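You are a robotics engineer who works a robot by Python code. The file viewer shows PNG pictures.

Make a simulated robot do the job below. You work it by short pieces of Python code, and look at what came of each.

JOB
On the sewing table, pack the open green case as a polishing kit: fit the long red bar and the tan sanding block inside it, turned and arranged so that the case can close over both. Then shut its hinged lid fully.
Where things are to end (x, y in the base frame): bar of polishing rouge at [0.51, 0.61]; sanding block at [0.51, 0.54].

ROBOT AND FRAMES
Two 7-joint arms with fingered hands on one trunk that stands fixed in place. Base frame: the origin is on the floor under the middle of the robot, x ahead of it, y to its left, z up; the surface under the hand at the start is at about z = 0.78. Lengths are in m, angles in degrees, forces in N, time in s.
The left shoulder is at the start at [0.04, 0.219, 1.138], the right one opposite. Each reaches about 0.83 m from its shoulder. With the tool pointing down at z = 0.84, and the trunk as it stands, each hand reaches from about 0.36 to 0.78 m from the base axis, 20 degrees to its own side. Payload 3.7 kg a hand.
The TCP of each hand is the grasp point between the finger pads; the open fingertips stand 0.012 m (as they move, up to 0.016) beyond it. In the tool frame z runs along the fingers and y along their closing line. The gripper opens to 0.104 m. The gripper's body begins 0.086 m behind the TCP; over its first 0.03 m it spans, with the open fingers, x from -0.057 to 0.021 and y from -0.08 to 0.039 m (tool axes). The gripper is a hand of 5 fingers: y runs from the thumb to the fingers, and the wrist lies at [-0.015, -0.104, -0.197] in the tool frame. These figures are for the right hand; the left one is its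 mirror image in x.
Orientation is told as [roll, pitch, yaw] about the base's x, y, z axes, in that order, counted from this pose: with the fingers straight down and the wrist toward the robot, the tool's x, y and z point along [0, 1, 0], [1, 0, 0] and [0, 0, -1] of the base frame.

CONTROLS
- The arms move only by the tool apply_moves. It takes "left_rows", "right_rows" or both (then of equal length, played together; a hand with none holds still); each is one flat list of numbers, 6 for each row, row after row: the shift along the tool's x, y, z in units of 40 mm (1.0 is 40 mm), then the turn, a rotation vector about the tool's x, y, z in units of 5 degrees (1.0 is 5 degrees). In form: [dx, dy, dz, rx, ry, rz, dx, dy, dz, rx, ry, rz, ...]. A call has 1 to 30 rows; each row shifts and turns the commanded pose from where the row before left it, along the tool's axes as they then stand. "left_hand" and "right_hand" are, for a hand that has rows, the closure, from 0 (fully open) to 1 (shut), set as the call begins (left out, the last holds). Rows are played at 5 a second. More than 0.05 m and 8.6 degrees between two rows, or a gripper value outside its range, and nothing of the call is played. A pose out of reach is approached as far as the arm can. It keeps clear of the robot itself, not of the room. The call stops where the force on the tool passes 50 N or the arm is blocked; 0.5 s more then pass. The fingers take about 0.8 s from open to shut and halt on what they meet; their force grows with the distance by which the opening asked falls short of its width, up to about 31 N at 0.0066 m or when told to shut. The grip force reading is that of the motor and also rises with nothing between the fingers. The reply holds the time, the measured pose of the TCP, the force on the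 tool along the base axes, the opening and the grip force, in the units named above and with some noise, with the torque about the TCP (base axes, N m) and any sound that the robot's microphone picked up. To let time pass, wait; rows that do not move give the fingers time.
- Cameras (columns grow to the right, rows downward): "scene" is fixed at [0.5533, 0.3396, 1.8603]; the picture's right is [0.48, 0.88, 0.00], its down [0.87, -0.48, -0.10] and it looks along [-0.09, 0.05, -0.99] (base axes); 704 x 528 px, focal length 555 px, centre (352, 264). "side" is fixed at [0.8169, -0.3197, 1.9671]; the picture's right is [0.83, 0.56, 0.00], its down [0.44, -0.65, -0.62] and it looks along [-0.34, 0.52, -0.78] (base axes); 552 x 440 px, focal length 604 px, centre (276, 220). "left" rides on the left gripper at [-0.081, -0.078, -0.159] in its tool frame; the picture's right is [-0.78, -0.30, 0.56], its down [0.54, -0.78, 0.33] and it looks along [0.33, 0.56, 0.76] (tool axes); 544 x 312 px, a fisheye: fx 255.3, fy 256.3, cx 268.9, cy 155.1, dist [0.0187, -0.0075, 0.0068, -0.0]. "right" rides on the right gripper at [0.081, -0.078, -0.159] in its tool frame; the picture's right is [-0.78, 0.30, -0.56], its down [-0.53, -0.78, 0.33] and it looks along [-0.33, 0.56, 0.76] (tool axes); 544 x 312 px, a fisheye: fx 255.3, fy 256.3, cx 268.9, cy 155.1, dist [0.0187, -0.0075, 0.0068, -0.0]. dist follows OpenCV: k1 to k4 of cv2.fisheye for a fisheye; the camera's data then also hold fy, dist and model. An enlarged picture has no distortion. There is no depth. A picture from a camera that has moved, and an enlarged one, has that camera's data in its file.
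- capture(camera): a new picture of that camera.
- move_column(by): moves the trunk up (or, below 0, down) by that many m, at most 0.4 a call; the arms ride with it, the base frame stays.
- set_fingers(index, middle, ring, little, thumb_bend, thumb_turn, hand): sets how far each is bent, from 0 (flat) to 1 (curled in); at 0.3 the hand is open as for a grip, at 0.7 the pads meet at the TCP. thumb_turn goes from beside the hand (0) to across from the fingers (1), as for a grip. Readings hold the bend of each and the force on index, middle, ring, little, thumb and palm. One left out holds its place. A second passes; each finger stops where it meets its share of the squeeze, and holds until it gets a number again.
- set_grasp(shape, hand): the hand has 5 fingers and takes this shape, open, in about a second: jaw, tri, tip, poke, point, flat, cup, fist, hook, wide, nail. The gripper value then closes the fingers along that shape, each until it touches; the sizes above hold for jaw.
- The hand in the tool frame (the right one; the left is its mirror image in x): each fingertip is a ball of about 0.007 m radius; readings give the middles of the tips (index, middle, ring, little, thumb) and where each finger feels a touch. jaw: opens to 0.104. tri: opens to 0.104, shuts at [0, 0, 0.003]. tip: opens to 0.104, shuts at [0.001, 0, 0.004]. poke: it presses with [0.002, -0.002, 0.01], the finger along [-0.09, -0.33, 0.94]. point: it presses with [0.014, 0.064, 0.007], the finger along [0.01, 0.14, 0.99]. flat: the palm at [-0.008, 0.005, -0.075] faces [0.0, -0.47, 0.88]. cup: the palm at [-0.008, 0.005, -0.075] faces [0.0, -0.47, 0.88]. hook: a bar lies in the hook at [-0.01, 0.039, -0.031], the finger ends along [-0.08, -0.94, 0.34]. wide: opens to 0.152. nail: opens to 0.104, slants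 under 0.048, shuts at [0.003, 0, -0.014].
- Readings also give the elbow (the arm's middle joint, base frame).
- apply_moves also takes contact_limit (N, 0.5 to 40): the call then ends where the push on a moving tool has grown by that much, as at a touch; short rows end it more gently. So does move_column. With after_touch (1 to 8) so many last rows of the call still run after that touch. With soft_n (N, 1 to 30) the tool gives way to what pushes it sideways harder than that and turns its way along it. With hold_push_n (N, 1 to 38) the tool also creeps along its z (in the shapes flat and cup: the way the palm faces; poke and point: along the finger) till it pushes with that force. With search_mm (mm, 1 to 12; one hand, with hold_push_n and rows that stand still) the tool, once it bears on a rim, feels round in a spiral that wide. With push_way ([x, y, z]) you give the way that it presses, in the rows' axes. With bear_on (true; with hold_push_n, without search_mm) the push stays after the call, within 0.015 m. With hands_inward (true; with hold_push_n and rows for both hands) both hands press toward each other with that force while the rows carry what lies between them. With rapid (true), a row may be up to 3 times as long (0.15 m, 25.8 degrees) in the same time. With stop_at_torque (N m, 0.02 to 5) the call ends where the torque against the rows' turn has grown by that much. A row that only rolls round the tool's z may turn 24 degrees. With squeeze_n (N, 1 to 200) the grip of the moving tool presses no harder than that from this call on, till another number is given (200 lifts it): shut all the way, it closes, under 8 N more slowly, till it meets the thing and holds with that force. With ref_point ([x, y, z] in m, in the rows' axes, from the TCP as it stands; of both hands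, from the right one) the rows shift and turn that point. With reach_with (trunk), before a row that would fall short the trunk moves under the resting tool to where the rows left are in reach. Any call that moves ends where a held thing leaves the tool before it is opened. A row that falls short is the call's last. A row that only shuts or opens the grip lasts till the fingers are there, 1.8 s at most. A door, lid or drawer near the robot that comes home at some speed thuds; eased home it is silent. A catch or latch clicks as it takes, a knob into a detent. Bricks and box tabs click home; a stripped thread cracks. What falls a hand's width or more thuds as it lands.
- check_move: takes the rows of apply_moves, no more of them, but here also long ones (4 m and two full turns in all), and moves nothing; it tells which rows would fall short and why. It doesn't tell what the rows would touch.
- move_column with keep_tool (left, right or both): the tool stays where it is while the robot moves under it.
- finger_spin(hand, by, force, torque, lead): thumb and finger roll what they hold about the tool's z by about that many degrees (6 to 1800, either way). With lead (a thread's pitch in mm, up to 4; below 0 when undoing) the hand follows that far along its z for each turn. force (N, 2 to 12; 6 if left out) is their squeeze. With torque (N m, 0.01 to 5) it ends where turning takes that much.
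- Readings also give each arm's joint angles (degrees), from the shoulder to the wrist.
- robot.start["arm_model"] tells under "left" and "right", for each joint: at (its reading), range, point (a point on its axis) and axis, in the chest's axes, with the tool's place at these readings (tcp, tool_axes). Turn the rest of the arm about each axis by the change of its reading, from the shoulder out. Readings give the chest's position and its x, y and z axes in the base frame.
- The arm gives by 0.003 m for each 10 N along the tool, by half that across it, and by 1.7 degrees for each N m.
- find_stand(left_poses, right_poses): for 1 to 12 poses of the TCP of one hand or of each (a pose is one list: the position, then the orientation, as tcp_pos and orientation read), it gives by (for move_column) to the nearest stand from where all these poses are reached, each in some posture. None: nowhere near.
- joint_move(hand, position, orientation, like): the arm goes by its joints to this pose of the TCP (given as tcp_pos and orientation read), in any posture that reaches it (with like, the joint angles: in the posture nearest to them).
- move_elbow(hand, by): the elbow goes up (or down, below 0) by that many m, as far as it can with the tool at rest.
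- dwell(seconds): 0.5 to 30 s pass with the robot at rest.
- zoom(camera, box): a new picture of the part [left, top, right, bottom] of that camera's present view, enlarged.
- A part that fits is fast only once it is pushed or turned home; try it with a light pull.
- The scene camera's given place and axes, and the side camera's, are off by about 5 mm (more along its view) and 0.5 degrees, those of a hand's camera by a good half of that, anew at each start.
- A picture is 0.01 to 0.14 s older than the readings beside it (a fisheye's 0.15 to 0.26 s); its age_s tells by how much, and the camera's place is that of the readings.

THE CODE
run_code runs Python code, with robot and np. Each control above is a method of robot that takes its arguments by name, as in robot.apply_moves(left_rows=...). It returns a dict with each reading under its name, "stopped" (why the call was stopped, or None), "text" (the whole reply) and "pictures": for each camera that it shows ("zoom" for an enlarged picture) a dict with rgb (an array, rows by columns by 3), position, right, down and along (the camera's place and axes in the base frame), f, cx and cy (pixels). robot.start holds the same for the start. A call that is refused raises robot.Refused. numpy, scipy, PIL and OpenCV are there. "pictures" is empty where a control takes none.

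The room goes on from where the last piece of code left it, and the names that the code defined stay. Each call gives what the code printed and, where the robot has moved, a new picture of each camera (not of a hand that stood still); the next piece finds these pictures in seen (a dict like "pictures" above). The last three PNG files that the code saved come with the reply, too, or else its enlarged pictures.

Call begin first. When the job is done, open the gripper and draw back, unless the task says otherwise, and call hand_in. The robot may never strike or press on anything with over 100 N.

Request:
begin()

```text
The code runs in /workdir/runs/start0.
time_s: 0.0
left_tcp_pos: [0.3383, 0.4402, 1.1805]
left_orientation: [-0.1, 0.0, 0.1]
left_force: [-0.5, 0.1, 0.1]
left_moment: [-0.02, -0.01, 0.02]
left_gripper_width: 0.1033
left_finger_force: 0.1
left_shape: jaw
left_bend: [0.3, 0.3, 0.3, 0.3, 0.3, 0.97]
left_finger forces: [0.0, 0.0, 0.0, 0.0, 0.1, 0.0]
left_fingertips: [[-0.0051, 0.0579, 0.003], [0.0104, 0.0594, 0.0041], [0.0281, 0.06, 0.0008], [0.0432, 0.058, -0.0188], [-0.0001, -0.0587, 0.0022]]
left_joint angles: [39.3, 99.7, 4.7, 108.8, 101.4, -93.4, 19.3]
left_elbow: [0.021, 0.5311, 1.1934]
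right_tcp_pos: [0.3578, 0.0415, 1.1455]
right_orientation: [-0.1, 0.0, 0.0]
right_force: [0.0, -0.5, 0.6]
right_moment: [0.0, -0.02, -0.01]
right_gripper_width: 0.1037
right_finger_force: 0.0
right_shape: jaw
right_bend: [0.3, 0.3, 0.3, 0.3, 0.3, 0.97]
right_finger forces: [0.0, 0.1, 0.0, 0.0, 0.0, 0.0]
right_fingertips: [[0.0062, 0.0587, 0.0027], [-0.011, 0.0588, 0.0037], [-0.0283, 0.0587, 0.0001], [-0.0438, 0.0564, -0.0195], [0.0001, -0.0595, 0.0025]]
right_joint angles: [137.6, 12.4, -93.5, 109.8, -80.6, 85.3, -83.2]
right_elbow: [0.2518, -0.2698, 1.368]
trunk travel left (down, up): [-0.375, 0.096]
chest position: [0.0007, 0.0017, 1.1383]
chest axes: [[1.0, 0.0, -0.0006], [0.0, 1.0, -0.0021], [0.0006, 0.0021, 1.0]]
at 0 s; pictures: scene, right, left, side
```

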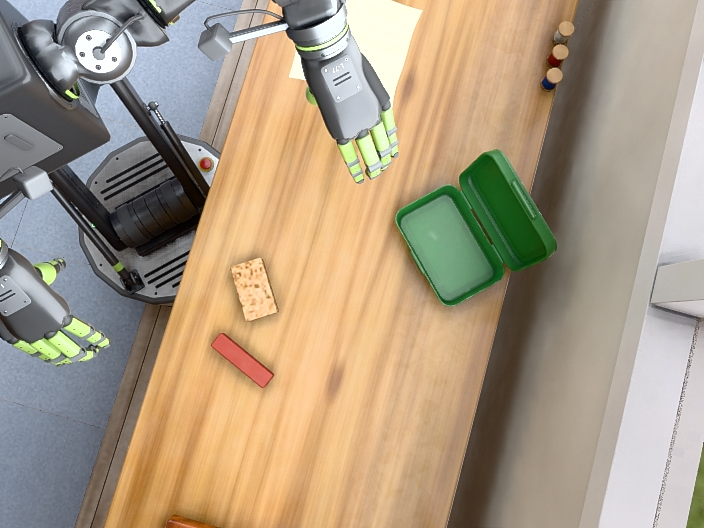

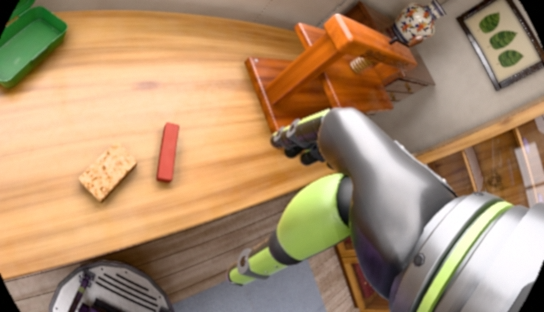

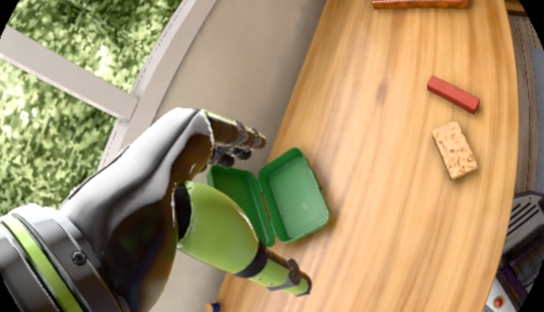

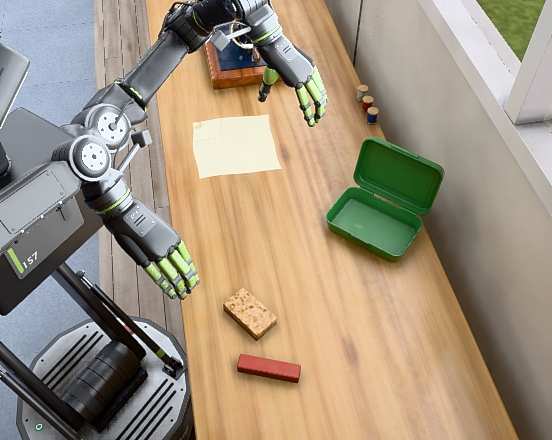

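```python
import numpy as np, cv2
from PIL import Image
np.set_printoptions(precision=4, suppress=True)
print(robot.start.keys())
for k,p in robot.start['pictures'].items():
    print(k, {a:(b if a!='rgb' else b.shape) for a,b in p.items()})
print(robot.start['arm_model'])
z1=robot.zoom(camera='scene', box=[380,135,570,320])
z2=robot.zoom(camera='scene', box=[190,245,330,400])
z3=robot.zoom(camera='side', box=[310,125,460,275])
for z in (z1,z2,z3):
    p=z['pictures']['zoom']; print({a:(b if a!='rgb' else b.shape) for a,b in p.items()})
```

```text
dict_keys(['stopped', 'text', 'time_s', 'left_tcp_pos', 'left_orientation', 'left_force', 'left_moment', 'left_gripper_width', 'left_finger_force', 'left_shape', 'left_bend', 'left_finger forces', 'left_fingertips', 'left_joint angles', 'left_elbow', 'right_tcp_pos', 'right_orientation', 'right_force', 'right_moment', 'right_gripper_width', 'right_finger_force', 'right_shape', 'right_bend', 'right_finger forces', 'right_fingertips', 'right_joint angles', 'right_elbow', 'trunk travel left (down, up)', 'chest position', 'chest axes', 'pictures', 'arm_model'])
scene {'position': array([0.5533, 0.3396, 1.8603]), 'right': array([0.4823, 0.876 , 0.    ]), 'down': array([ 0.8713, -0.4797, -0.103 ]), 'along': array([-0.0902,  0.0497, -0.9947]), 'f': 554.8, 'cx': 352.0, 'cy': 264.0, 'age_s': 0.081, 'rgb': (528, 704, 3)}
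right {'position': array([0.28  , 0.1237, 1.3059]), 'right': array([ 0.2969, -0.7758,  0.5567]), 'down': array([-0.7766, -0.5354, -0.332 ]), 'along': array([ 0.5557, -0.3337, -0.7615]), 'f': 255.3, 'cx': 268.9, 'cy': 155.1, 'fy': 256.3, 'dist': array([ 0.0187, -0.0075,  0.0068, -0.    ]), 'model': 'fisheye', 'age_s': 0.226, 'rgb': (312, 544, 3)}
left {'position': array([0.26  , 0.3596, 1.3403]), 'right': array([-0.296 , -0.7772, -0.5552]), 'down': array([-0.7769,  0.5341, -0.3336]), 'along': array([ 0.5558,  0.3325, -0.7619]), 'f': 255.3, 'cx': 268.9, 'cy': 155.1, 'fy': 256.3, 'dist': array([ 0.0187, -0.0075,  0.0068, -0.    ]), 'model': 'fisheye', 'age_s': 0.198, 'rgb': (312, 544, 3)}
side {'position': array([ 0.8169, -0.3197,  1.9671]), 'right': array([0.8317, 0.5552, 0.    ]), 'down': array([ 0.4354, -0.6523, -0.6204]), 'along': array([-0.3445,  0.516 , -0.7843]), 'f': 604.4, 'cx': 276.0, 'cy': 220.0, 'age_s': 0.052, 'rgb': (440, 552, 3)}
{'left': {'at': [39.27, 99.69, 4.66, 108.81, 101.38, -93.39, 19.31], 'range': [[-66.0, 170.0], [-23.0, 147.0], [-147.0, 147.0], [2.0, 144.0], [-164.0, 164.0], [-115.0, 115.0], [-172.0, 172.0]], 'point': [[0.0394, 0.1482, 0.0009], [0.0394, 0.2167, 0.0011], [0.0292, 0.3105, 0.0137], [0.02, 0.529, 0.0569], [0.0897, 0.5164, 0.1214], [0.2324, 0.4503, 0.2435], [0.2655, 0.4504, 0.1996]], 'axis': [[0.0, -1.0, -0.0021], [0.7738, -0.0014, 0.6334], [0.1066, -0.9855, -0.1324], [0.6852, 0.1693, -0.7084], [-0.7164, 0.3321, -0.6135], [-0.264, -0.9431, -0.2022], [-0.6023, -0.0025, 0.7983]], 'slides': [False, False, False, False, False, False, False], 'tcp': [0.3369, 0.4359, 0.0463], 'tool_axes': [[0.0, 1.0, 0.0032], [1.0, 0.0, 0.0006], [0.0006, 0.0032, -1.0]]}, 'right': {'at': [137.62, 12.36, -93.52, 109.81, -80.64, 85.32, -83.19], 'range': [[-66.0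, 170.0], [-23.0, 147.0], [-147.0, 147.0], [2.0, 144.0], [-164.0, 164.0], [-115.0, 115.0], [-172.0, 172.0]], 'point': [[0.0394, -0.1531, 0.0003], [0.0394, -0.2216, 0.0001], [0.102, -0.2421, 0.0688], [0.2519, -0.2705, 0.2314], [0.2613, -0.1751, 0.2333], [0.2524, 0.022, 0.2068], [0.2855, 0.0221, 0.1629]], 'axis': [[0.0, -1.0, -0.0021], [0.7391, 0.0014, -0.6736], [0.658, -0.2155, 0.7215], [-0.7289, 0.0585, 0.6822], [-0.045, 0.9901, -0.133], [-0.7927, -0.1164, -0.5984], [0.6023, 0.0026, -0.7983]], 'slides': [False, False, False, False, False, False, False], 'tcp': [0.3569, 0.0376, 0.0097], 'tool_axes': [[0.0001, 1.0, 0.0033], [1.0, -0.0001, 0.0006], [0.0006, 0.0033, -1.0]]}}
{'position': array([0.5533, 0.3396, 1.8603]), 'right': array([0.4823, 0.876 , 0.    ]), 'down': array([ 0.8713, -0.4797, -0.103 ]), 'along': array([-0.0902,  0.0497, -0.9947]), 'f': 1583.5, 'cx': 1.0, 'cy': 368.2, 'age_s': 0.081, 'rgb': (528, 704, 3)}
{'position': array([0.5533, 0.3396, 1.8603]), 'right': array([0.4823, 0.876 , 0.    ]), 'down': array([ 0.8713, -0.4797, -0.103 ]), 'along': array([-0.0902,  0.0497, -0.9947]), 'f': 1889.9, 'cx': 665.4, 'cy': 64.7, 'age_s': 0.081, 'rgb': (528, 704, 3)}
{'position': array([ 0.8169, -0.3197,  1.9671]), 'right': array([0.8317, 0.5552, 0.    ]), 'down': array([ 0.4354, -0.6523, -0.6204]), 'along': array([-0.3445,  0.516 , -0.7843]), 'f': 1773.0, 'cx': -43.7, 'cy': 278.7, 'age_s': 0.052, 'rgb': (440, 552, 3)}
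at 0 s; pictures: 002_zoom.png, 003_zoom.png, 004_zoom.png
```

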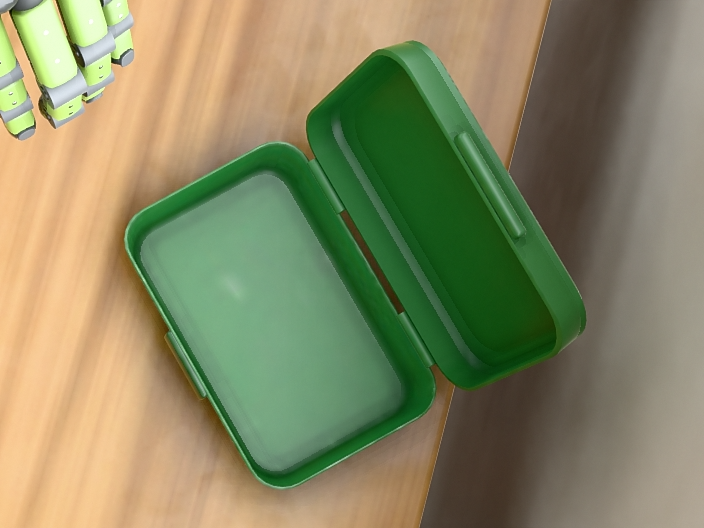

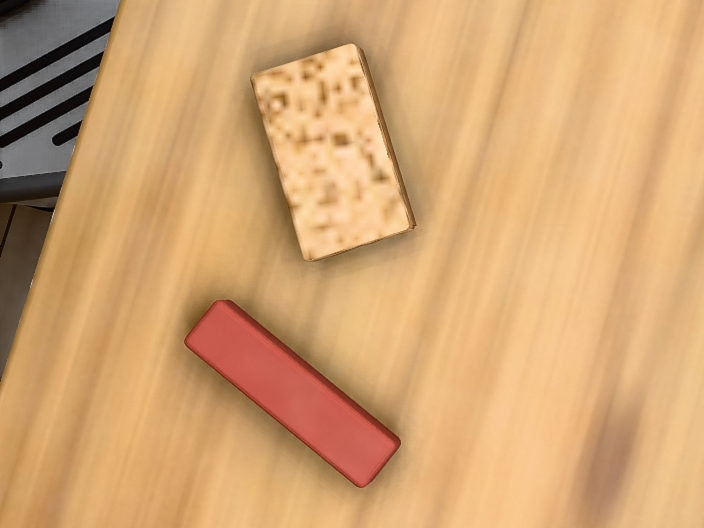

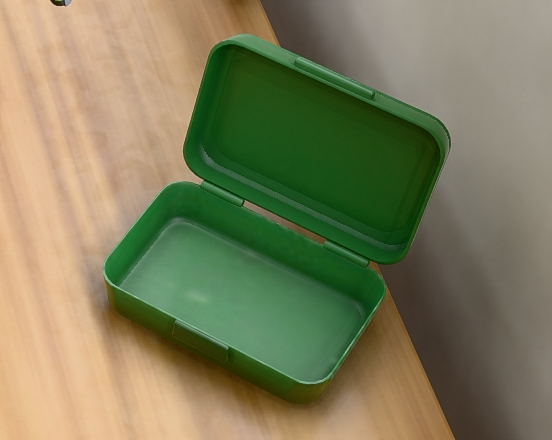

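```python
def ray(p,u,v):
    if p.get('model')=='fisheye':
        K=np.array([[p['f'],0,p['cx']],[0,p['fy'],p['cy']],[0,0,1.]])
        q=cv2.fisheye.undistortPoints(np.array([[[u,v]]],float),K,np.array(p['dist'],float)).ravel()
        x,y=q
    else:
        x=(u-p['cx'])/p['f']; y=(v-p['cy'])/p.get('fy',p['f'])
    d=np.array(p['along'])+x*np.array(p['right'])+y*np.array(p['down'])
    return np.array(p['position']),d/np.linalg.norm(d)
def onz(p,u,v,z):
    o,d=ray(p,u,v); return o+d*(z-o[2])/d[2]
def tri(*obs):
    A=np.zeros((3,3));b=np.zeros(3);rs=[]
    for p,u,v in obs:
        o,d=ray(p,u,v);M=np.eye(3)-np.outer(d,d);A+=M;b+=M@o;rs.append((o,M))
    X=np.linalg.solve(A,b)
    return X,[round(float(np.linalg.norm(M@(X-o))),4) for o,M in rs]
def proj(p,X):
    d=np.array(X,float)-np.array(p['position'])
    c=np.array([d@p['right'],d@p['down'],d@p['along']])
    if p.get('model')=='fisheye':
        K=np.array([[p['f'],0,p['cx']],[0,p['fy'],p['cy']],[0,0,1.]])
        q,_=cv2.fisheye.projectPoints(c.reshape(1,1,3),np.zeros(3),np.zeros(3),K,np.array(p['dist'],float))
        return q.ravel()
    return np.array([p['cx']+p['f']*c[0]/c[2],p['cy']+p.get('fy',p['f'])*c[1]/c[2]])
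Z1,Z2,Z3=[z['pictures']['zoom'] for z in (z1,z2,z3)]
Z4=robot.zoom(camera='side', box=[205,280,325,390])['pictures']['zoom']
Z5=robot.zoom(camera='right', box=[60,100,200,220])['pictures']['zoom']
Z6=robot.zoom(camera='left', box=[400,60,500,190])['pictures']['zoom']
```

```text
at 0 s; pictures: 005_zoom.png, 006_zoom.png, 007_zoom.png
```

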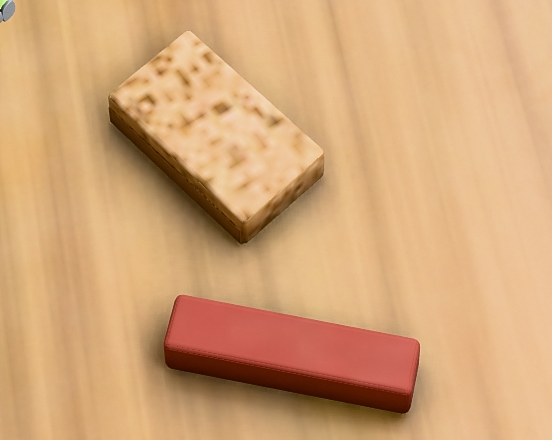

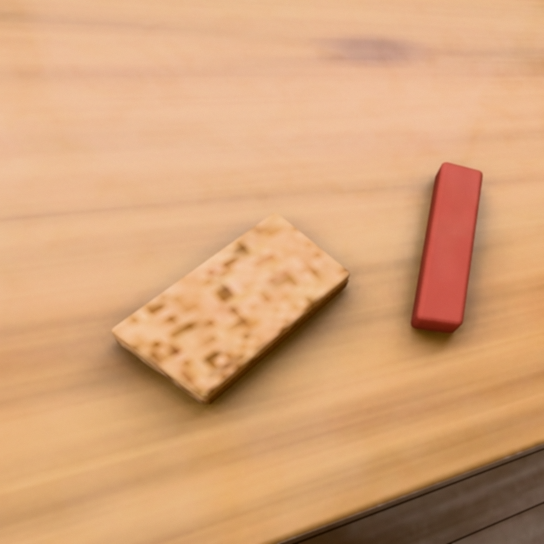

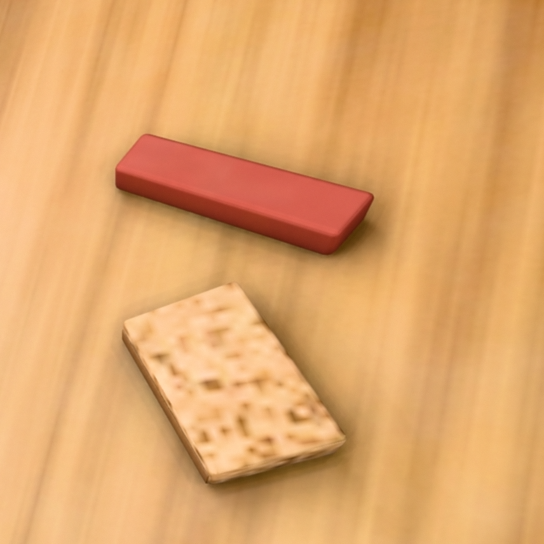

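```python
blk={'A':[(250,77),(108,96),(206,396),(346,437)],'B':[(355,42),(189,30),(112,331),(211,478)],'C':[(412,228),(324,153),(276,213),(124,321)],'D':[(306,262),(245,222),(350,274),(235,282)]}
bar={'a':[(183,342),(164,346),(460,323),(375,194)],'b':[(219,299),(177,294),(414,316),(335,236)],'c':[(400,445),(421,340),(442,162),(116,168)],'d':[(362,489),(411,393),(483,171),(146,132)]}
cams=[Z2,Z4,Z5,Z6]
for nm,ob in (('blk',blk),('bar',bar)):
    P=[]
    for k,v in ob.items():
        X,e=tri(*[(c,)+uv for c,uv in zip(cams,v)]); P.append(X)
        print(nm,k,X,e, tri(*[(c,)+uv for c,uv in zip(cams[2:],v[2:])]))
    P=np.array(P); print('ctr',P.mean(0),[np.linalg.norm(P[i]-P[(i+1)%4]).round(4) for i in range(4)],[np.degrees(np.arctan2(*(P[(i+1)%4]-P[i])[1::-1])).round(1) for i in range(4)])
# case
for nm,a,b in [('hingeL0',(311,161),(203,181)),('hingeL1',(342,211),(243,200)),('hingeR0',(401,313),(326,241)),('hingeR1',(432,366),(369,260)),('lidlatch0',(459,135),(297,59)),('lidlatch1',(521,236),(375,93)),('latch0',(169,332),(175,320)),('latch1',(207,396),(229,348))]:
    print(nm,tri((Z1,)+a,(Z3,)+b))
```

```text
blk A [0.3439 0.1834 0.8048] [0.0073, 0.0034, 0.002, 0.0051] (array([0.3407, 0.184 , 0.8144]), [0.0026, 0.0026])
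blk B [0.3547 0.2443 0.8006] [0.0067, 0.0035, 0.0013, 0.0046] (array([0.3523, 0.2438, 0.8056]), [0.0027, 0.0027])
blk C [0.4625 0.2214 0.8024] [0.0075, 0.0039, 0.0016, 0.0046] (array([0.4568, 0.2206, 0.8138]), [0.0011, 0.0011])
blk D [0.4502 0.1622 0.8032] [0.0076, 0.0033, 0.0019, 0.005] (array([0.4441, 0.1629, 0.8149]), [0.0015, 0.0015])
ctr [0.4028 0.2028 0.8028] [np.float64(0.062), np.float64(0.1102), np.float64(0.0605), np.float64(0.1084)] [np.float64(80.0), np.float64(-12.0), np.float64(-101.7), np.float64(168.7)]
bar a [0.4563 0.0819 0.8042] [0.0078, 0.0036, 0.0033, 0.006] (array([0.4479, 0.0867, 0.8224]), [0.002, 0.002])
bar b [0.4451 0.1104 0.8033] [0.0075, 0.0043, 0.0039, 0.005] (array([0.4376, 0.1146, 0.821 ]), [0.0016, 0.0016])
bar c [0.5641 0.1586 0.8019] [0.0084, 0.0035, 0.0025, 0.0061] (array([0.5526, 0.1594, 0.8188]), [0.0004, 0.0004])
bar d [0.5753 0.1301 0.8041] [0.0078, 0.0031, 0.0023, 0.0061] (array([0.5635, 0.132 , 0.8208]), [0.0009, 0.0009])
ctr [0.5102 0.1203 0.8033] [np.float64(0.0306), np.float64(0.1284), np.float64(0.0307), np.float64(0.1284)] [np.float64(111.5), np.float64(22.1), np.float64(-68.4), np.float64(-157.9)]
hingeL0 (array([0.4352, 0.6376, 0.8271]), [0.0027, 0.0027])
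hingeL1 (array([0.4739, 0.6388, 0.8259]), [0.0031, 0.0031])
hingeR0 (array([0.552 , 0.6394, 0.8233]), [0.0029, 0.0029])
hingeR1 (array([0.5917, 0.6383, 0.8265]), [0.0033, 0.0033])
lidlatch0 (array([0.479 , 0.6821, 0.9606]), [0.0018, 0.0018])
lidlatch1 (array([0.5473, 0.6834, 0.9596]), [0.002, 0.002])
latch0 (array([0.4879, 0.499 , 0.8205]), [0.004, 0.004])
latch1 (array([0.5369, 0.5004, 0.8181]), [0.004, 0.004])
at 0 s; pictures: none, as the robot has not moved
```

```python
from scipy.spatial.transform import Rotation as Ro
R0=np.array([[0,1,0],[1,0,0],[0,0,-1.]]).T
def Rof(o): return Ro.from_euler('xyz',o,degrees=True).as_matrix()@R0
def oof(R): return Ro.from_matrix(R@R0.T).as_euler('xyz',degrees=True)
last=dict(robot.start)
def upd(r):
    global last
    for k,v in r.items():
        if k not in('pictures',): last[k]=v
    return r
def pose(h='left'): return np.array(last[h+'_tcp_pos'],float),Rof(last[h+'_orientation'])
def rows_between(p0,Ra,p1,Rb,step=0.03,astep=6.0,nmin=1):
    rv=Ro.from_matrix(Ra.T@Rb).as_rotvec()
    n=int(max(nmin,np.ceil(np.linalg.norm(p1-p0)/step-1e-9),np.ceil(np.degrees(np.linalg.norm(rv))/astep-1e-9)))
    rows=[];R=Ra.copy();dR=Ro.from_rotvec(rv/n).as_matrix()
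    for i in range(n):
        rows.append(list(R.T@((p1-p0)/n)/0.04)+list(np.degrees(rv/n)/5)); R=R@dR
    return rows
def path_rows(wps,h='left',step=0.03,astep=6.0,start=None):
    p,R=pose(h) if start is None else start; rows=[]
    for q,o in wps:
        q=np.array(q,float); Rb=R if o is None else (Rof(o) if np.ndim(o)==1 else np.array(o))
        rows+=rows_between(p,R,q,Rb,step,astep); p,R=q,Rb
    return rows
def flat(rows): return [float(x) for r in rows for x in r]
def show(r,h='left',extra=()):
    print('t',r.get('time_s'),'stop',r.get('stopped'),'|',*[f"{k}={r.get(h+'_'+k)}" for k in ('tcp_pos','orientation','force','gripper_width','finger_force','joint angles')+tuple(extra)])
    for l in r['text'].split('\n'):
        if any(w in l.lower() for w in ('sound','click','thud','short','heard')): print('  !!',l)
def go(wps,h='left',step=0.03,astep=6.0,quiet=False,**kw):
    rows=path_rows(wps,h,step,astep)
    for i in range(0,len(rows),30):
        r=upd(robot.apply_moves(**{h+'_rows':flat(rows[i:i+30])},**kw))
        if r['stopped']: break
    if not quiet: show(r,h)
    return r
def chk(wps,h='left'):
    rows=path_rows(wps,h,0.25,40)
    r=robot.check_move(**{h+'_rows':flat(rows)}); print(r['text']); return r
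for nm,w in [('bar-68',[([0.51,0.12,1.0],[0,0,-68]),([0.51,0.12,0.80],None)]),
             ('bar112',[([0.51,0.12,1.0],[0,0,112]),([0.51,0.12,0.80],None)]),
             ('blk78',[([0.40,0.20,1.0],[0,0,78]),([0.40,0.20,0.80],None)]),
             ('blk-102',[([0.40,0.20,1.0],[0,0,-102]),([0.40,0.20,0.80],None)]),
             ('case90',[([0.51,0.56,1.05],[0,0,90]),([0.51,0.60,0.80],None)])]:
    print(nm); chk(w)
```

```text
bar-68
left hand would fall short: row 3 (row 3: joint 1, 2 at its end (1 is at the shoulder); short by 0.074 m and 0.0 degrees; another posture of the arm reaches the last pose; with reach_with the robot looks for a place from which the rows are in reach)
left fingertips at the last pose, as now bent (base frame): [[0.525, 0.064, 0.798], [0.541, 0.069, 0.797], [0.557, 0.075, 0.801], [0.57, 0.083, 0.82], [0.487, 0.174, 0.799]]
bar112
left hand would fall short: row 3, 4 (row 3: joint 2, 6 at its end (1 is at the shoulder); short by 0.123 m and 34.0 degrees; another posture of the arm reaches the last pose; with reach_with the robot looks for a place from which the rows are in reach)
left fingertips at the last pose, as now bent (base frame): [[0.493, 0.176, 0.798], [0.477, 0.17, 0.797], [0.461, 0.165, 0.801], [0.448, 0.157, 0.82], [0.531, 0.065, 0.799]]
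blk78
left hand would fall short: row 3 (row 3: joint 1, 2 at its end (1 is at the shoulder); short by 0.163 m and 0.0 degrees; another posture of the arm reaches the last pose; with reach_with the robot looks for a place from which the rows are in reach)
left fingertips at the last pose, as now bent (base frame): [[0.417, 0.255, 0.798], [0.401, 0.26, 0.797], [0.384, 0.264, 0.801], [0.369, 0.265, 0.82], [0.387, 0.142, 0.799]]
blk-102
left hand would fall short: row 4 (row 4: joint 1, 5 at its end (1 is at the shoulder); short by 0.006 m and 0.0 degrees; another posture of the arm reaches the last pose; with reach_with the robot looks for a place from which the rows are in reach)
left fingertips at the last pose, as now bent (base frame): [[0.381, 0.145, 0.798], [0.397, 0.14, 0.797], [0.414, 0.135, 0.801], [0.429, 0.135, 0.82], [0.411, 0.258, 0.799]]
case90
left hand would fall short: row 5 (row 5: joint 1 at its end (1 is at the shoulder); short by 0.035 m and 0.0 degrees; another posture of the arm reaches the last pose; with reach_with the robot looks for a place from which the rows are in reach)
left fingertips at the last pose, as now bent (base frame): [[0.516, 0.658, 0.799], [0.499, 0.659, 0.798], [0.482, 0.66, 0.802], [0.467, 0.657, 0.821], [0.51, 0.541, 0.8]]
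at 0 s; pictures: scene, side
```

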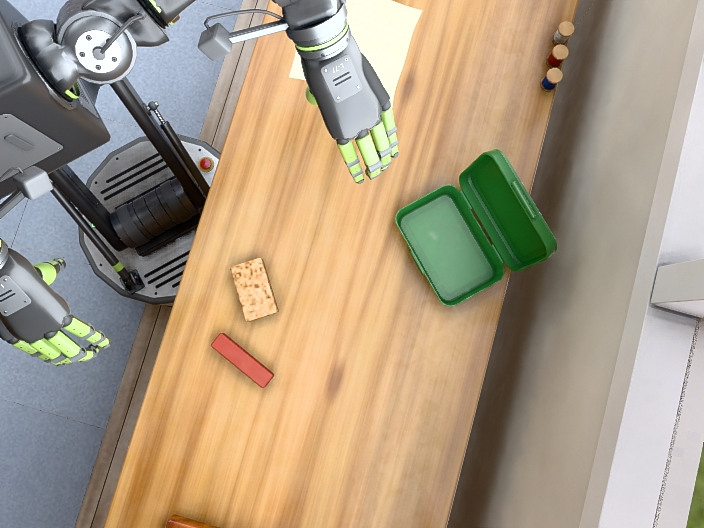

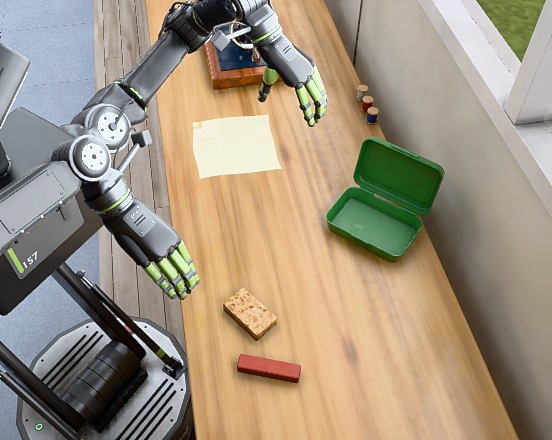

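```python
from scipy.optimize import least_squares
AM=robot.start['arm_model']
def fk(q,h='left',chest=None):
    m=AM[h]; chest=np.array(last['chest position']) if chest is None else chest
    C=np.array(last['chest axes']).T
    R=np.eye(3);t=np.zeros(3);pts=[]
    for i in range(7):
        a=np.array(m['axis'][i]);a/=np.linalg.norm(a);p=np.array(m['point'][i])
        pts.append(chest+C@(R@p+t))
        Ri=Ro.from_rotvec(a*np.radians(q[i]-m['at'][i])).as_matrix()
        t=t+R@(p-Ri@p);R=R@Ri
    return chest+C@(R@np.array(m['tcp'])+t), C@R@np.array(m['tool_axes']).T, np.array(pts)
def ik(p,R,q0,h='left',chest=None,w=1e-4):
    lo,hi=np.array(AM[h]['range']).T
    def f(q):
        a,b,_=fk(q,h,chest); return np.r_[(a-p)*10,Ro.from_matrix(b@R.T).as_rotvec(),w*(q-q0)/57]
    s=least_squares(f,np.clip(q0,lo+1,hi-1),bounds=(lo,hi),x_scale=50,max_nfev=60)
    return s.x,np.linalg.norm(s.fun[:6])
def margin(q,h='left'):
    lo,hi=np.array(AM[h]['range']).T; return np.minimum(q-lo,hi-q).min()
rng=np.random.default_rng(0)
def sols(p,o,h='left',n=25,chest=None):
    lo,hi=np.array(AM[h]['range']).T;out=[]
    for i in range(n):
        q,e=ik(np.array(p,float),Rof(o),rng.uniform(lo,hi),h,chest)
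        if e<2e-3: out.append(q)
    out.sort(key=lambda q:-margin(q,h)); return out
print(fk(last['left_joint angles'])[0])
import time;t0=time.time()
for nm,p,o in [('bar-68',[0.51,0.12,0.8],[0,0,-68]),('bar112',[0.51,0.12,0.8],[0,0,112]),('blk78',[0.40,0.2,0.8],[0,0,78]),('blk-102',[0.40,0.2,0.8],[0,0,-102]),('case90',[0.51,0.6,0.8],[0,0,90]),('case-90',[0.51,0.6,0.8],[0,0,-90])]:
    print(nm)
    for q in sols(p,o)[:7]: print('  ',q.round(0),round(margin(q)),'elbow',fk(q)[2][3].round(2))
print(time.time()-t0)
```

```text
[0.3375 0.4377 1.1839]
bar-68
   [ 45.  33. -46.  88.  72. -69. -34.] 46 elbow [0.24 0.38 0.95]
   [ 43.  32. -42.  88.  70. -72. -34.] 43 elbow [0.24 0.37 0.95]
   [ 34.  20. -23.  88.  56. -85. -41.] 30 elbow [0.22 0.32 0.9 ]
   [  42.   31.  -40.   88. -111.   73.  145.] 27 elbow [0.24 0.37 0.94]
   [ 32.  12. -13.  88.  48. -92. -47.] 23 elbow [0.22 0.28 0.88]
   [ 57.  40. -67.  88. -97.  57. 150.] 22 elbow [0.26 0.41 1.01]
   [  95.   37. -125.   88.  -56.   26.  138.] 22 elbow [0.3  0.4  1.15]
bar112
   [  93.   -0. -130.   58.  -75.   94.  -15.] 17 elbow [0.36 0.2  1.14]
   [  89.    2. -122.   58.  -82.   99.  -14.] 16 elbow [0.36 0.21 1.13]
   [  96.   -3. -138.   58.  113.  -90.  163.] 9 elbow [0.36 0.19 1.16]
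   [  83.    5. -108.   58.   85. -106.  166.] 6 elbow [0.35 0.23 1.09]
   [  81.    6. -103.   58. -100.  109.  -15.] 6 elbow [0.35 0.23 1.08]
   [  77.    6.  -97.   58.   74. -112.  164.] 3 elbow [0.35 0.23 1.07]
   [  77.    6.  -96.   58.   73. -113.  164.] 2 elbow [0.35 0.23 1.06]
blk78
   [ 107.   16. -141.  113.  -98.   78.   -9.] 6 elbow [0.34 0.29 1.22]
   [  10.  -18.  -10.  113.  -59. -112.   61.] 3 elbow [0.11 0.12 0.85]
   [  10.  -20.   -9.  113.  -60. -110.   60.] 3 elbow [0.11 0.11 0.85]
   [ 101.   23. -132.  113.   76.  -87.  169.] 3 elbow [0.34 0.33 1.18]
   [  10.  -17.  -11.  113.  -58. -113.   61.] 2 elbow [0.11 0.12 0.84]
   [ 105.   19. -138.  113.   80.  -81.  170.] 2 elbow [0.34 0.31 1.2 ]
   [  11.  -16.  -11.  113.  123.  114. -118.] 1 elbow [0.11 0.13 0.84]
blk-102
   [ 77.  57. -99.  99. 117. -57. -76.] 45 elbow [0.22 0.48 1.09]
   [ 61.  57. -78.  99. 108. -65. -72.] 45 elbow [0.21 0.47 1.05]
   [ 64.  57. -81.  99. -70.  63. 108.] 45 elbow [0.21 0.47 1.06]
   [ 69.  58. -88.  99. -67.  61. 107.] 45 elbow [0.21 0.48 1.07]
   [ 49.  54. -60.  99. 101. -73. -70.] 42 elbow [0.2  0.47 1.02]
   [ 47.  54. -58.  99. 100. -74. -69.] 41 elbow [0.19 0.46 1.01]
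   [ 45.  53. -55.  99. -81.  76. 111.] 39 elbow [0.19 0.46 1.  ]
case90
   [ 73.  58. -91.  59.  52. -76. 101.] 39 elbow [0.22 0.48 1.08]
   [  49.   13.   42.   59.  130.   77. -134.] 34 elbow [0.28 0.3  0.95]
   [ 52.  10.  49.  59. -57. -73.  43.] 33 elbow [0.29 0.29 0.96]
   [  53.    9.   52.   59.  120.   72. -137.] 32 elbow [0.3  0.28 0.96]
   [ 51.  54. -48.  59.  30. -86.  90.] 29 elbow [0.2  0.46 1.02]
   [ 59.   5.  63.  59. -71. -66.  39.] 28 elbow [0.31 0.27 0.98]
   [ 48.  51. -39.  59.  24. -87.  87.] 28 elbow [0.2  0.46 1.01]
case-90
36.00950479507446
at 0 s; pictures: none, as the robot has not moved
```

```python
chk([([0.34,-0.17,1.15],[0,0,0])],'right')
r=go([([0.34,-0.17,1.15],[0,0,0])],'right')
qn=np.array([70,57,-85,80,80,-65,10.])
q,e=ik(np.array([0.44,0.50,1.02]),Rof([0,0,0]),qn); print(q,e,fk(q)[2][3])
r=upd(robot.joint_move(hand='left',position=[0.44,0.50,1.02],orientation=[0,0,0],like=[float(x) for x in q])); show(r,extra=('elbow',)); print(r['chest position'])
```

```text
every row is in reach
right fingertips at the last pose, as now bent (base frame): [[0.398, -0.164, 1.148], [0.399, -0.181, 1.147], [0.399, -0.198, 1.151], [0.397, -0.213, 1.17], [0.281, -0.17, 1.149]]
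t 2.6 stop None | tcp_pos=[0.3389, -0.17, 1.1501] orientation=[-0.1, 0.1, 0.0] force=[0.4, 0.4, -0.5] gripper_width=0.1037 finger_force=0.0 joint angles=[139.7, 54.4, -92.9, 131.3, -79.5, 90.8, -103.3]
[ 80.9758  91.1686 -66.4419  98.9825  87.2763 -67.7026   8.5704] 6.4482875950412e-09 [0.0522 0.5356 1.1439]
t 5.7 stop None | tcp_pos=[0.4395, 0.5001, 1.0212] orientation=[-0.3, -0.1, 0.0] force=[-0.4, 0.5, 0.3] gripper_width=0.1039 finger_force=0.1 joint angles=[56.1, 91.7, -41.4, 99.3, 88.0, -67.6, 9.0] elbow=[0.051, 0.5339, 1.1449]
[-0.0003, 0.0012, 1.1342]
at 6 s; pictures: scene, right, left, side
```

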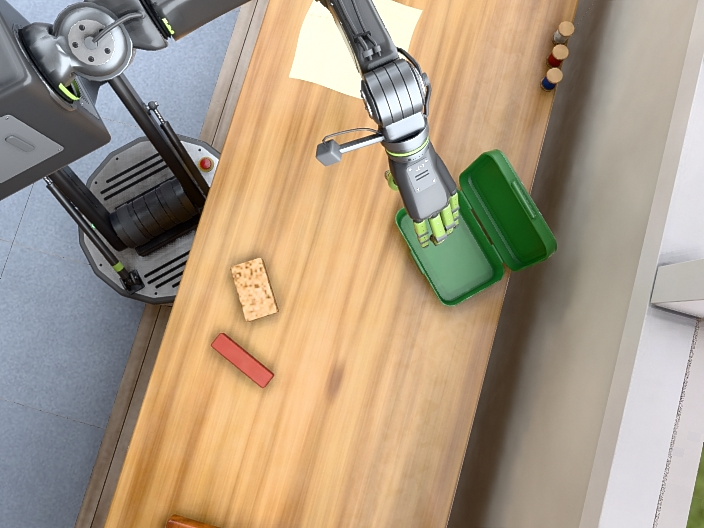

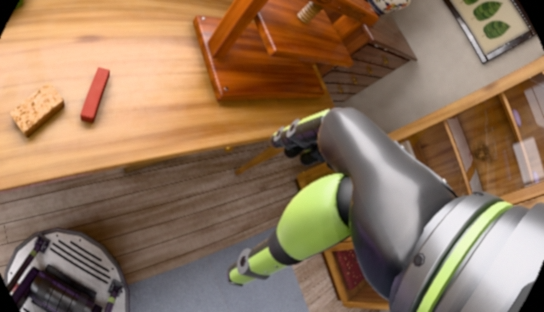

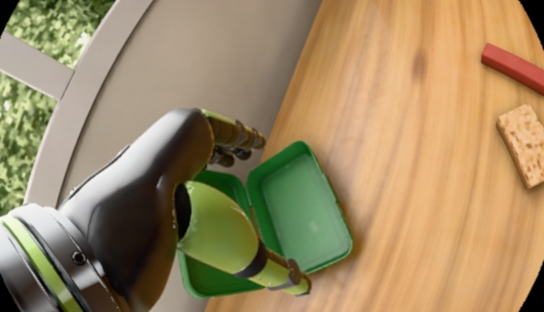

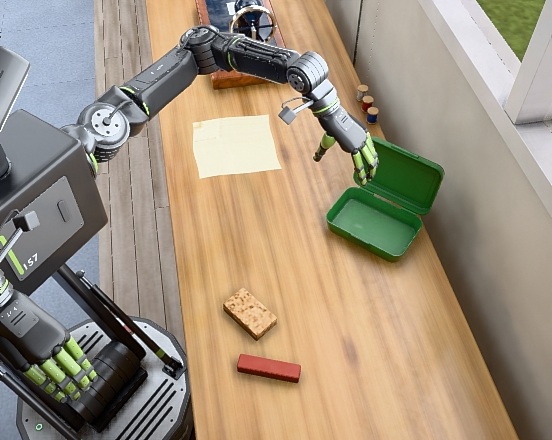

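```python
V={}
def zoom_on(cam,pts,name,pad=12):
    p=robot.capture(camera=cam)['pictures'][cam]
    uv=np.array([proj(p,X) for X in pts]); H,W=p['rgb'].shape[:2]
    l,t=uv.min(0)-pad; r_,b=uv.max(0)+pad
    box=[int(max(0,l)),int(max(0,t)),int(min(W,r_)),int(min(H,b))]
    z=robot.zoom(camera=cam,box=box)['pictures']['zoom']; z=dict(z); z['tcp']=pose('left' if cam!='right' else 'right'); z['cam']=cam
    V[name]=z; return z
casepts=[[0.41,0.50,0.78],[0.61,0.50,0.78],[0.41,0.50,0.83],[0.61,0.50,0.83],[0.41,0.64,0.83],[0.61,0.64,0.83]]
lidpts=[[0.41,0.69,0.96],[0.61,0.69,0.96]]
go([([0.42,0.60,1.06],[0,0,-10])]); zoom_on('left',casepts,'c1')
go([([0.44,0.55,1.05],[0,0,45])]); zoom_on('left',casepts+lidpts,'c2')
go([([0.43,0.52,1.02],[0,0,90])]); zoom_on('left',casepts+lidpts,'c3')
```

```text
t 6.9 stop None | tcp_pos=[0.4207, 0.5993, 1.0582] orientation=[-0.2, -0.1, -10.0] force=[-0.4, 0.4, -1.1] gripper_width=0.1039 finger_force=0.0 joint angles=[61.1, 87.7, -34.8, 73.7, 96.8, -81.2, -24.3]
t 9.3 stop None | tcp_pos=[0.4409, 0.5512, 1.0511] orientation=[0.2, -0.3, 45.0] force=[0.1, 0.3, -0.2] gripper_width=0.1039 finger_force=0.1 joint angles=[60.3, 82.3, -34.9, 98.8, 58.2, -94.2, 51.0]
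t 11.8 stop None | tcp_pos=[0.4287, 0.5206, 1.0187] orientation=[0.2, -0.2, 89.9] force=[-1.0, 0.7, 0.0] gripper_width=0.1039 finger_force=0.0 joint angles=[89.6, 73.8, -76.6, 99.0, 54.9, -115.5, 102.7]
at 12 s; pictures: scene, left, side, 020_zoom.png, 023_zoom.png, 026_zoom.png
```

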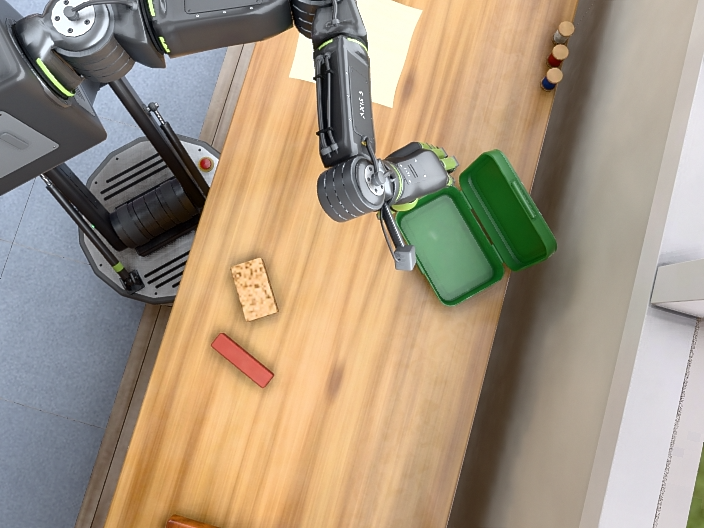

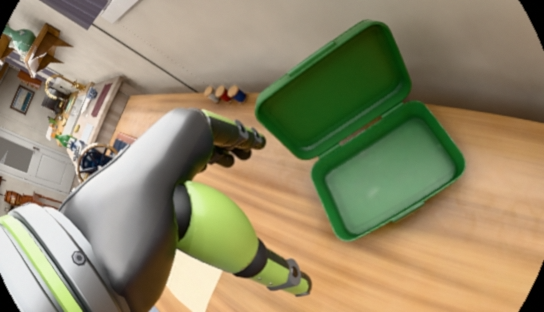

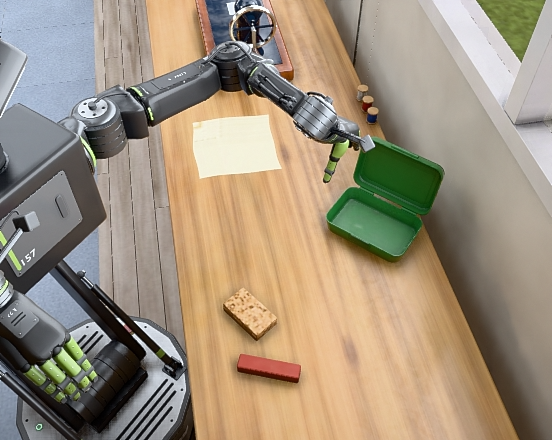

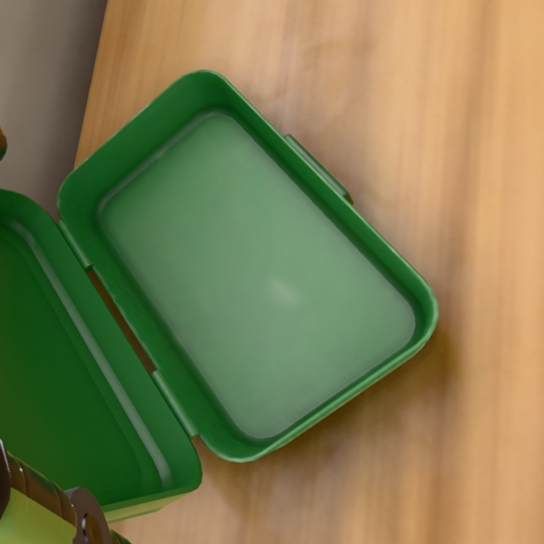

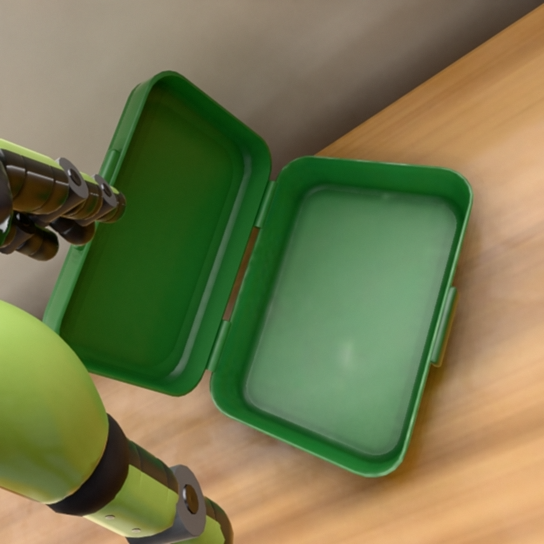

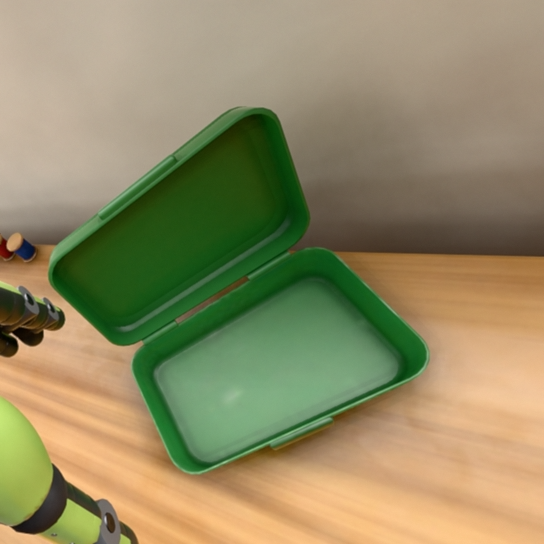

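```python
F={'hR1':[(62,222),(272,181),(288,252)],'hR0':[(88,268),(257,226),(248,277)],'hL1':[(155,372),(226,320),(177,321)],'hL0':[(192,436),(211,370),(143,341)],'l1':[(287,135),(454,287),(332,420)],'l0':[(350,197),(436,364),(272,446)]}
for k,v in F.items(): print(k,tri(*[(V[c],)+uv for c,uv in zip(('c1','c2','c3'),v)]))
objpts=[[0.34,0.18,0.8],[0.35,0.25,0.8],[0.46,0.225,0.8],[0.44,0.08,0.8],[0.58,0.13,0.8],[0.57,0.165,0.8]]
go([([0.45,0.40,1.0],[0,0,30]),([0.45,0.27,0.95],[0,0,10])]); zoom_on('left',objpts,'o1')
go([([0.51,0.24,0.95],[0,0,-50])]); zoom_on('left',objpts,'o2')
go([([0.52,0.16,0.95],[0,0,-100])]); zoom_on('left',objpts,'o3')
```

```text
hR1 (array([0.5957, 0.6426, 0.8148]), [0.0008, 0.0016, 0.0015])
hR0 (array([0.5556, 0.6447, 0.8126]), [0.0008, 0.0016, 0.0009])
hL1 (array([0.4741, 0.6455, 0.812 ]), [0.0009, 0.0021, 0.0012])
hL0 (array([0.4323, 0.6463, 0.8125]), [0.0022, 0.003, 0.0008])
l1 (array([0.5384, 0.4963, 0.8084]), [0.0011, 0.0008, 0.0013])
l0 (array([0.4873, 0.497 , 0.8017]), [0.0005, 0.0011, 0.0006])
t 15.2 stop None | tcp_pos=[0.4509, 0.2664, 0.9523] orientation=[-0.2, 0.0, 10.3] force=[0.4, 0.2, 0.5] gripper_width=0.1039 finger_force=0.1 joint angles=[82.7, 67.6, -81.7, 127.3, 53.8, -80.1, 71.9]
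t 18.6 stop None | tcp_pos=[0.509, 0.2419, 0.9504] orientation=[-0.3, 0.0, -50.2] force=[0.4, 0.6, 0.4] gripper_width=0.1039 finger_force=0.0 joint angles=[81.5, 61.7, -78.0, 98.7, 96.4, -59.2, -16.0]
t 21.0 stop None | tcp_pos=[0.5201, 0.1598, 0.9499] orientation=[-0.2, 0.1, -100.0] force=[0.0, 0.2, -0.5] gripper_width=0.1039 finger_force=0.0 joint angles=[83.2, 38.6, -75.3, 73.1, 115.6, -83.3, -66.3]
at 21 s; pictures: scene, left, side, 030_zoom.png, 033_zoom.png, 036_zoom.png
```

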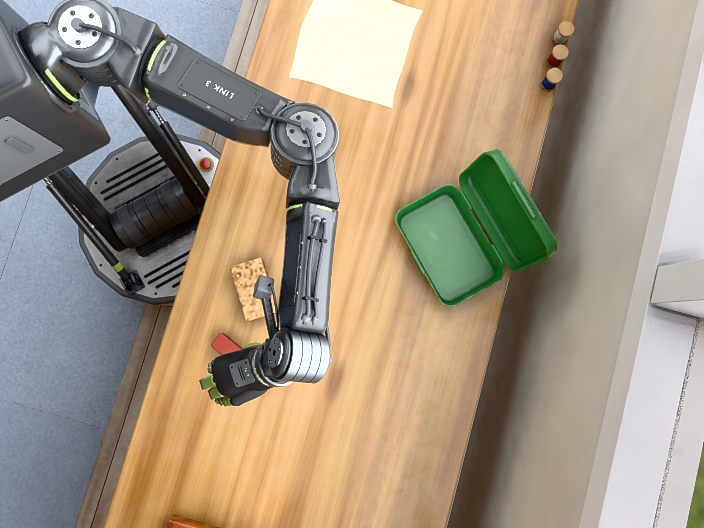

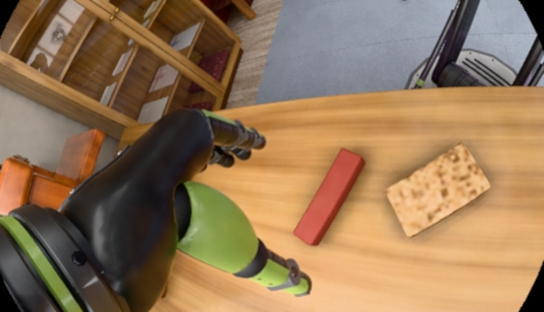

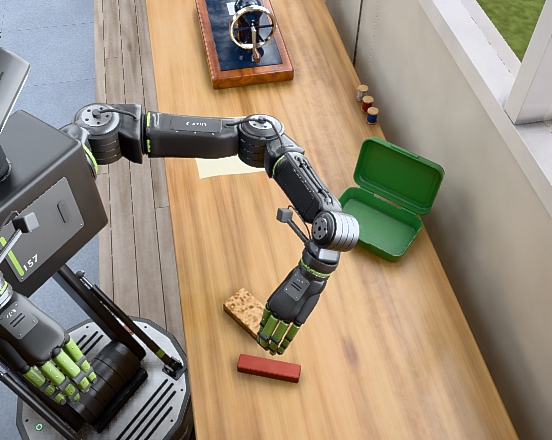

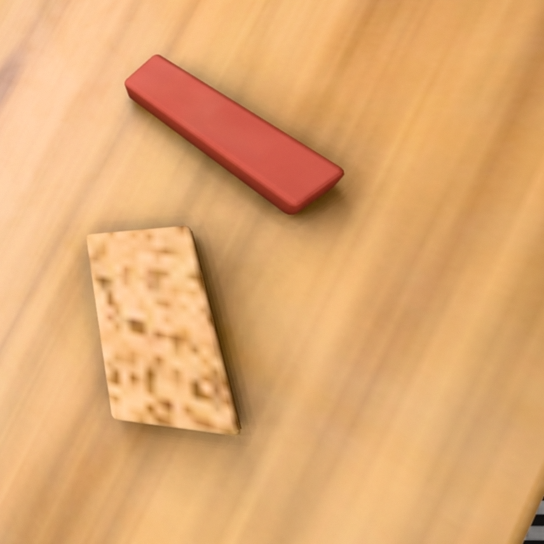

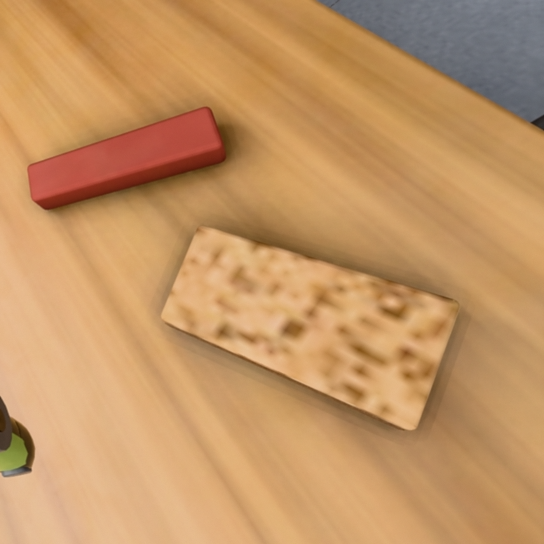

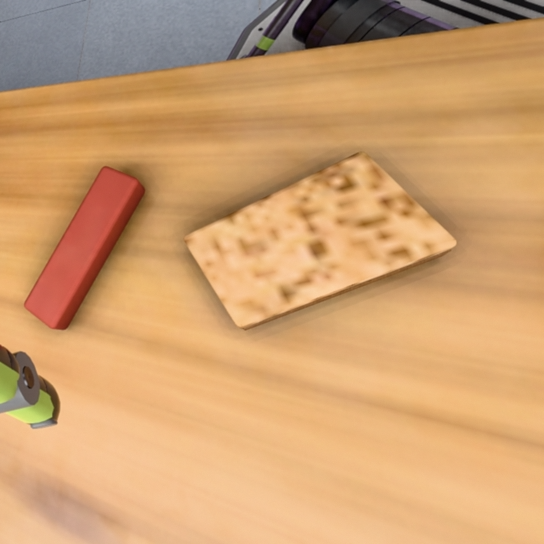

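```python
for k,c,z in (('Z1','scene',Z1),('Z2','scene',Z2),('Z3','side',Z3),('Z4','side',Z4),('Z5','right',Z5),('Z6','left',Z6)):
    z=dict(z); z['cam']=c
    if c in('left','right'): z['tcp']=(np.array(robot.start[c+'_tcp_pos']),Rof(robot.start[c+'_orientation']))
    V[k]=z
OBS=[]
for ob in (blk,bar):
    for k,v in ob.items():
        for c,uv in zip(('Z2','Z4','Z5','Z6'),v): OBS.append((k,c,uv))
for k,v in F.items():
    for c,uv in zip(('c1','c2','c3'),v): OBS.append((k,c,uv))
for nm,a,b in [('hL0',(311,161),(203,181)),('hL1',(342,211),(243,200)),('hR0',(401,313),(326,241)),('hR1',(432,366),(369,260)),('ll0',(459,135),(297,59)),('ll1',(521,236),(375,93)),('l0',(167,333),(175,320)),('l1',(203,398),(229,348))]:
    OBS+= [(nm,'Z1',a),(nm,'Z3',b)]
OBS+=[('ll0','c3',(100,217)),('ll1','c3',(175,158)),('ll1','c2',(119,151))]
for c,d in {'o1':dict(A=(238,432),B=(113,418),C=(87,235),D=(189,226),S=(136,326),a=(345,173),b=(296,205),c=(124,83),d=(158,54)),
 'o2':dict(A=(459,301),B=(415,431),C=(162,319),D=(200,226),S=(293,329),a=(209,106),b=(222,146),c=(32,200),d=(28,166)),
 'o3':dict(A=(361,153),B=(457,243),C=(241,327),D=(185,238),S=(318,249),a=(104,166),b=(140,181),c=(55,328),d=(24,305)),
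 'Z2':dict(S=(341,139)),'Z4':dict(S=(221,107)),'Z5':dict(S=(224,293)),'Z6':dict(S=(211,384))}.items():
    for k,uv in d.items(): OBS.append((k,c,uv))
CN=['scene','side','left','right']
CAL={c:np.zeros(6) for c in CN}
def corr(p,cal=None,cam=None,tcp=None,extra=None):
    cam=cam or p['cam']; e=(CAL if cal is None else cal)[cam]
    Rt=np.eye(3) if cam in('scene','side') else (p['tcp'] if tcp is None else tcp)[1]
    dt=Rt@e[:3]; dr=Rt@e[3:]
    if extra is not None: dt=dt+extra[:3]; dr=dr+extra[3:]
    dR=Ro.from_rotvec(dr).as_matrix(); q=dict(p)
    q['position']=np.array(p['position'])+dt
    for a in('right','down','along'): q[a]=dR@np.array(p[a])
    return q
def bundle():
    names=sorted({o[0] for o in OBS}); vs=sorted({o[1] for o in OBS if V[o[1]]['cam'] in('left','right')})
    X0=np.array([tri(*[(V[c],)+uv for k,c,uv in OBS if k==n])[0] for n in names])
    sig=np.array([[.005]*3+[np.radians(.5)]*3]*2+[[.003]*3+[np.radians(.3)]*3]*2)
    sv=np.array([.0005]*3+[np.radians(.1)]*3)
    def un(x):
        return dict(zip(CN,x[:24].reshape(4,6)*sig)),dict(zip(vs,x[24:24+6*len(vs)].reshape(-1,6)*sv)),dict(zip(names,x[24+6*len(vs):].reshape(-1,3)*0.01))
    def f(x):
        cal,ex,P=un(x); cv={c:corr(V[c],cal,extra=ex.get(c)) for c in {o[1] for o in OBS}}
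        return np.r_[np.concatenate([(proj(cv[c],P[k])-uv)/2.0 for k,c,uv in OBS]),x[:24+6*len(vs)]]
    s=least_squares(f,np.r_[np.zeros(24+6*len(vs)),X0.ravel()*100],loss='soft_l1',f_scale=2)
    cal,ex,P=un(s.x); print('rms px',2*np.sqrt(np.mean(s.fun[:2*len(OBS)]**2)))
    return cal,ex,P
CAL,EX,P=bundle()
for c in CN: print(c,CAL[c][:3]*1000,np.degrees(CAL[c][3:]))
for k,v in P.items(): print(k,v)
for s in('ABCD','abcd'):
    Q=np.array([P[k] for k in s]); print('ctr',Q.mean(0),[np.linalg.norm(Q[i]-Q[(i+1)%4]).round(4) for i in range(4)],[np.degrees(np.arctan2(*(Q[(i+1)%4]-Q[i])[1::-1])).round(1) for i in range(4)])
```

```text
rms px 0.869819486268179
scene [-0.4834 -1.2009  4.1639] [-0.008   0.2649 -0.5243]
side [ 0.3546 -0.4628 -1.0816] [ 0.09   -0.1225 -0.0144]
left [1.8896 5.4925 5.6734] [ 0.0157 -0.0368 -0.1864]
right [-0.8934 -1.299  -3.6447] [ 0.0225 -0.0352  0.0896]
A [0.3436 0.1847 0.8041]
B [0.3545 0.2451 0.8011]
C [0.462  0.2227 0.8019]
D [0.4499 0.1631 0.8027]
S [0.4003 0.213  0.8062]
a [0.4559 0.0825 0.8033]
b [0.4449 0.1107 0.8027]
c [0.5638 0.159  0.8021]
d [0.5749 0.1307 0.8034]
hL0 [0.4342 0.6423 0.8223]
hL1 [0.4738 0.6414 0.8233]
hR0 [0.5522 0.6409 0.8228]
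hR1 [0.5916 0.64   0.8237]
l0 [0.4866 0.4994 0.8165]
l1 [0.5364 0.4991 0.819 ]
ll0 [0.4788 0.6847 0.9587]
ll1 [0.548  0.6852 0.9573]
ctr [0.4025 0.2039 0.8025] [np.float64(0.0614), np.float64(0.1099), np.float64(0.0608), np.float64(0.1085)] [np.float64(79.8), np.float64(-11.8), np.float64(-101.5), np.float64(168.5)]
ctr [0.5099 0.1207 0.8029] [np.float64(0.0303), np.float64(0.1283), np.float64(0.0305), np.float64(0.1285)] [np.float64(111.2), np.float64(22.1), np.float64(-68.4), np.float64(-158.0)]
at 21 s; pictures: none, as the robot has not moved
```

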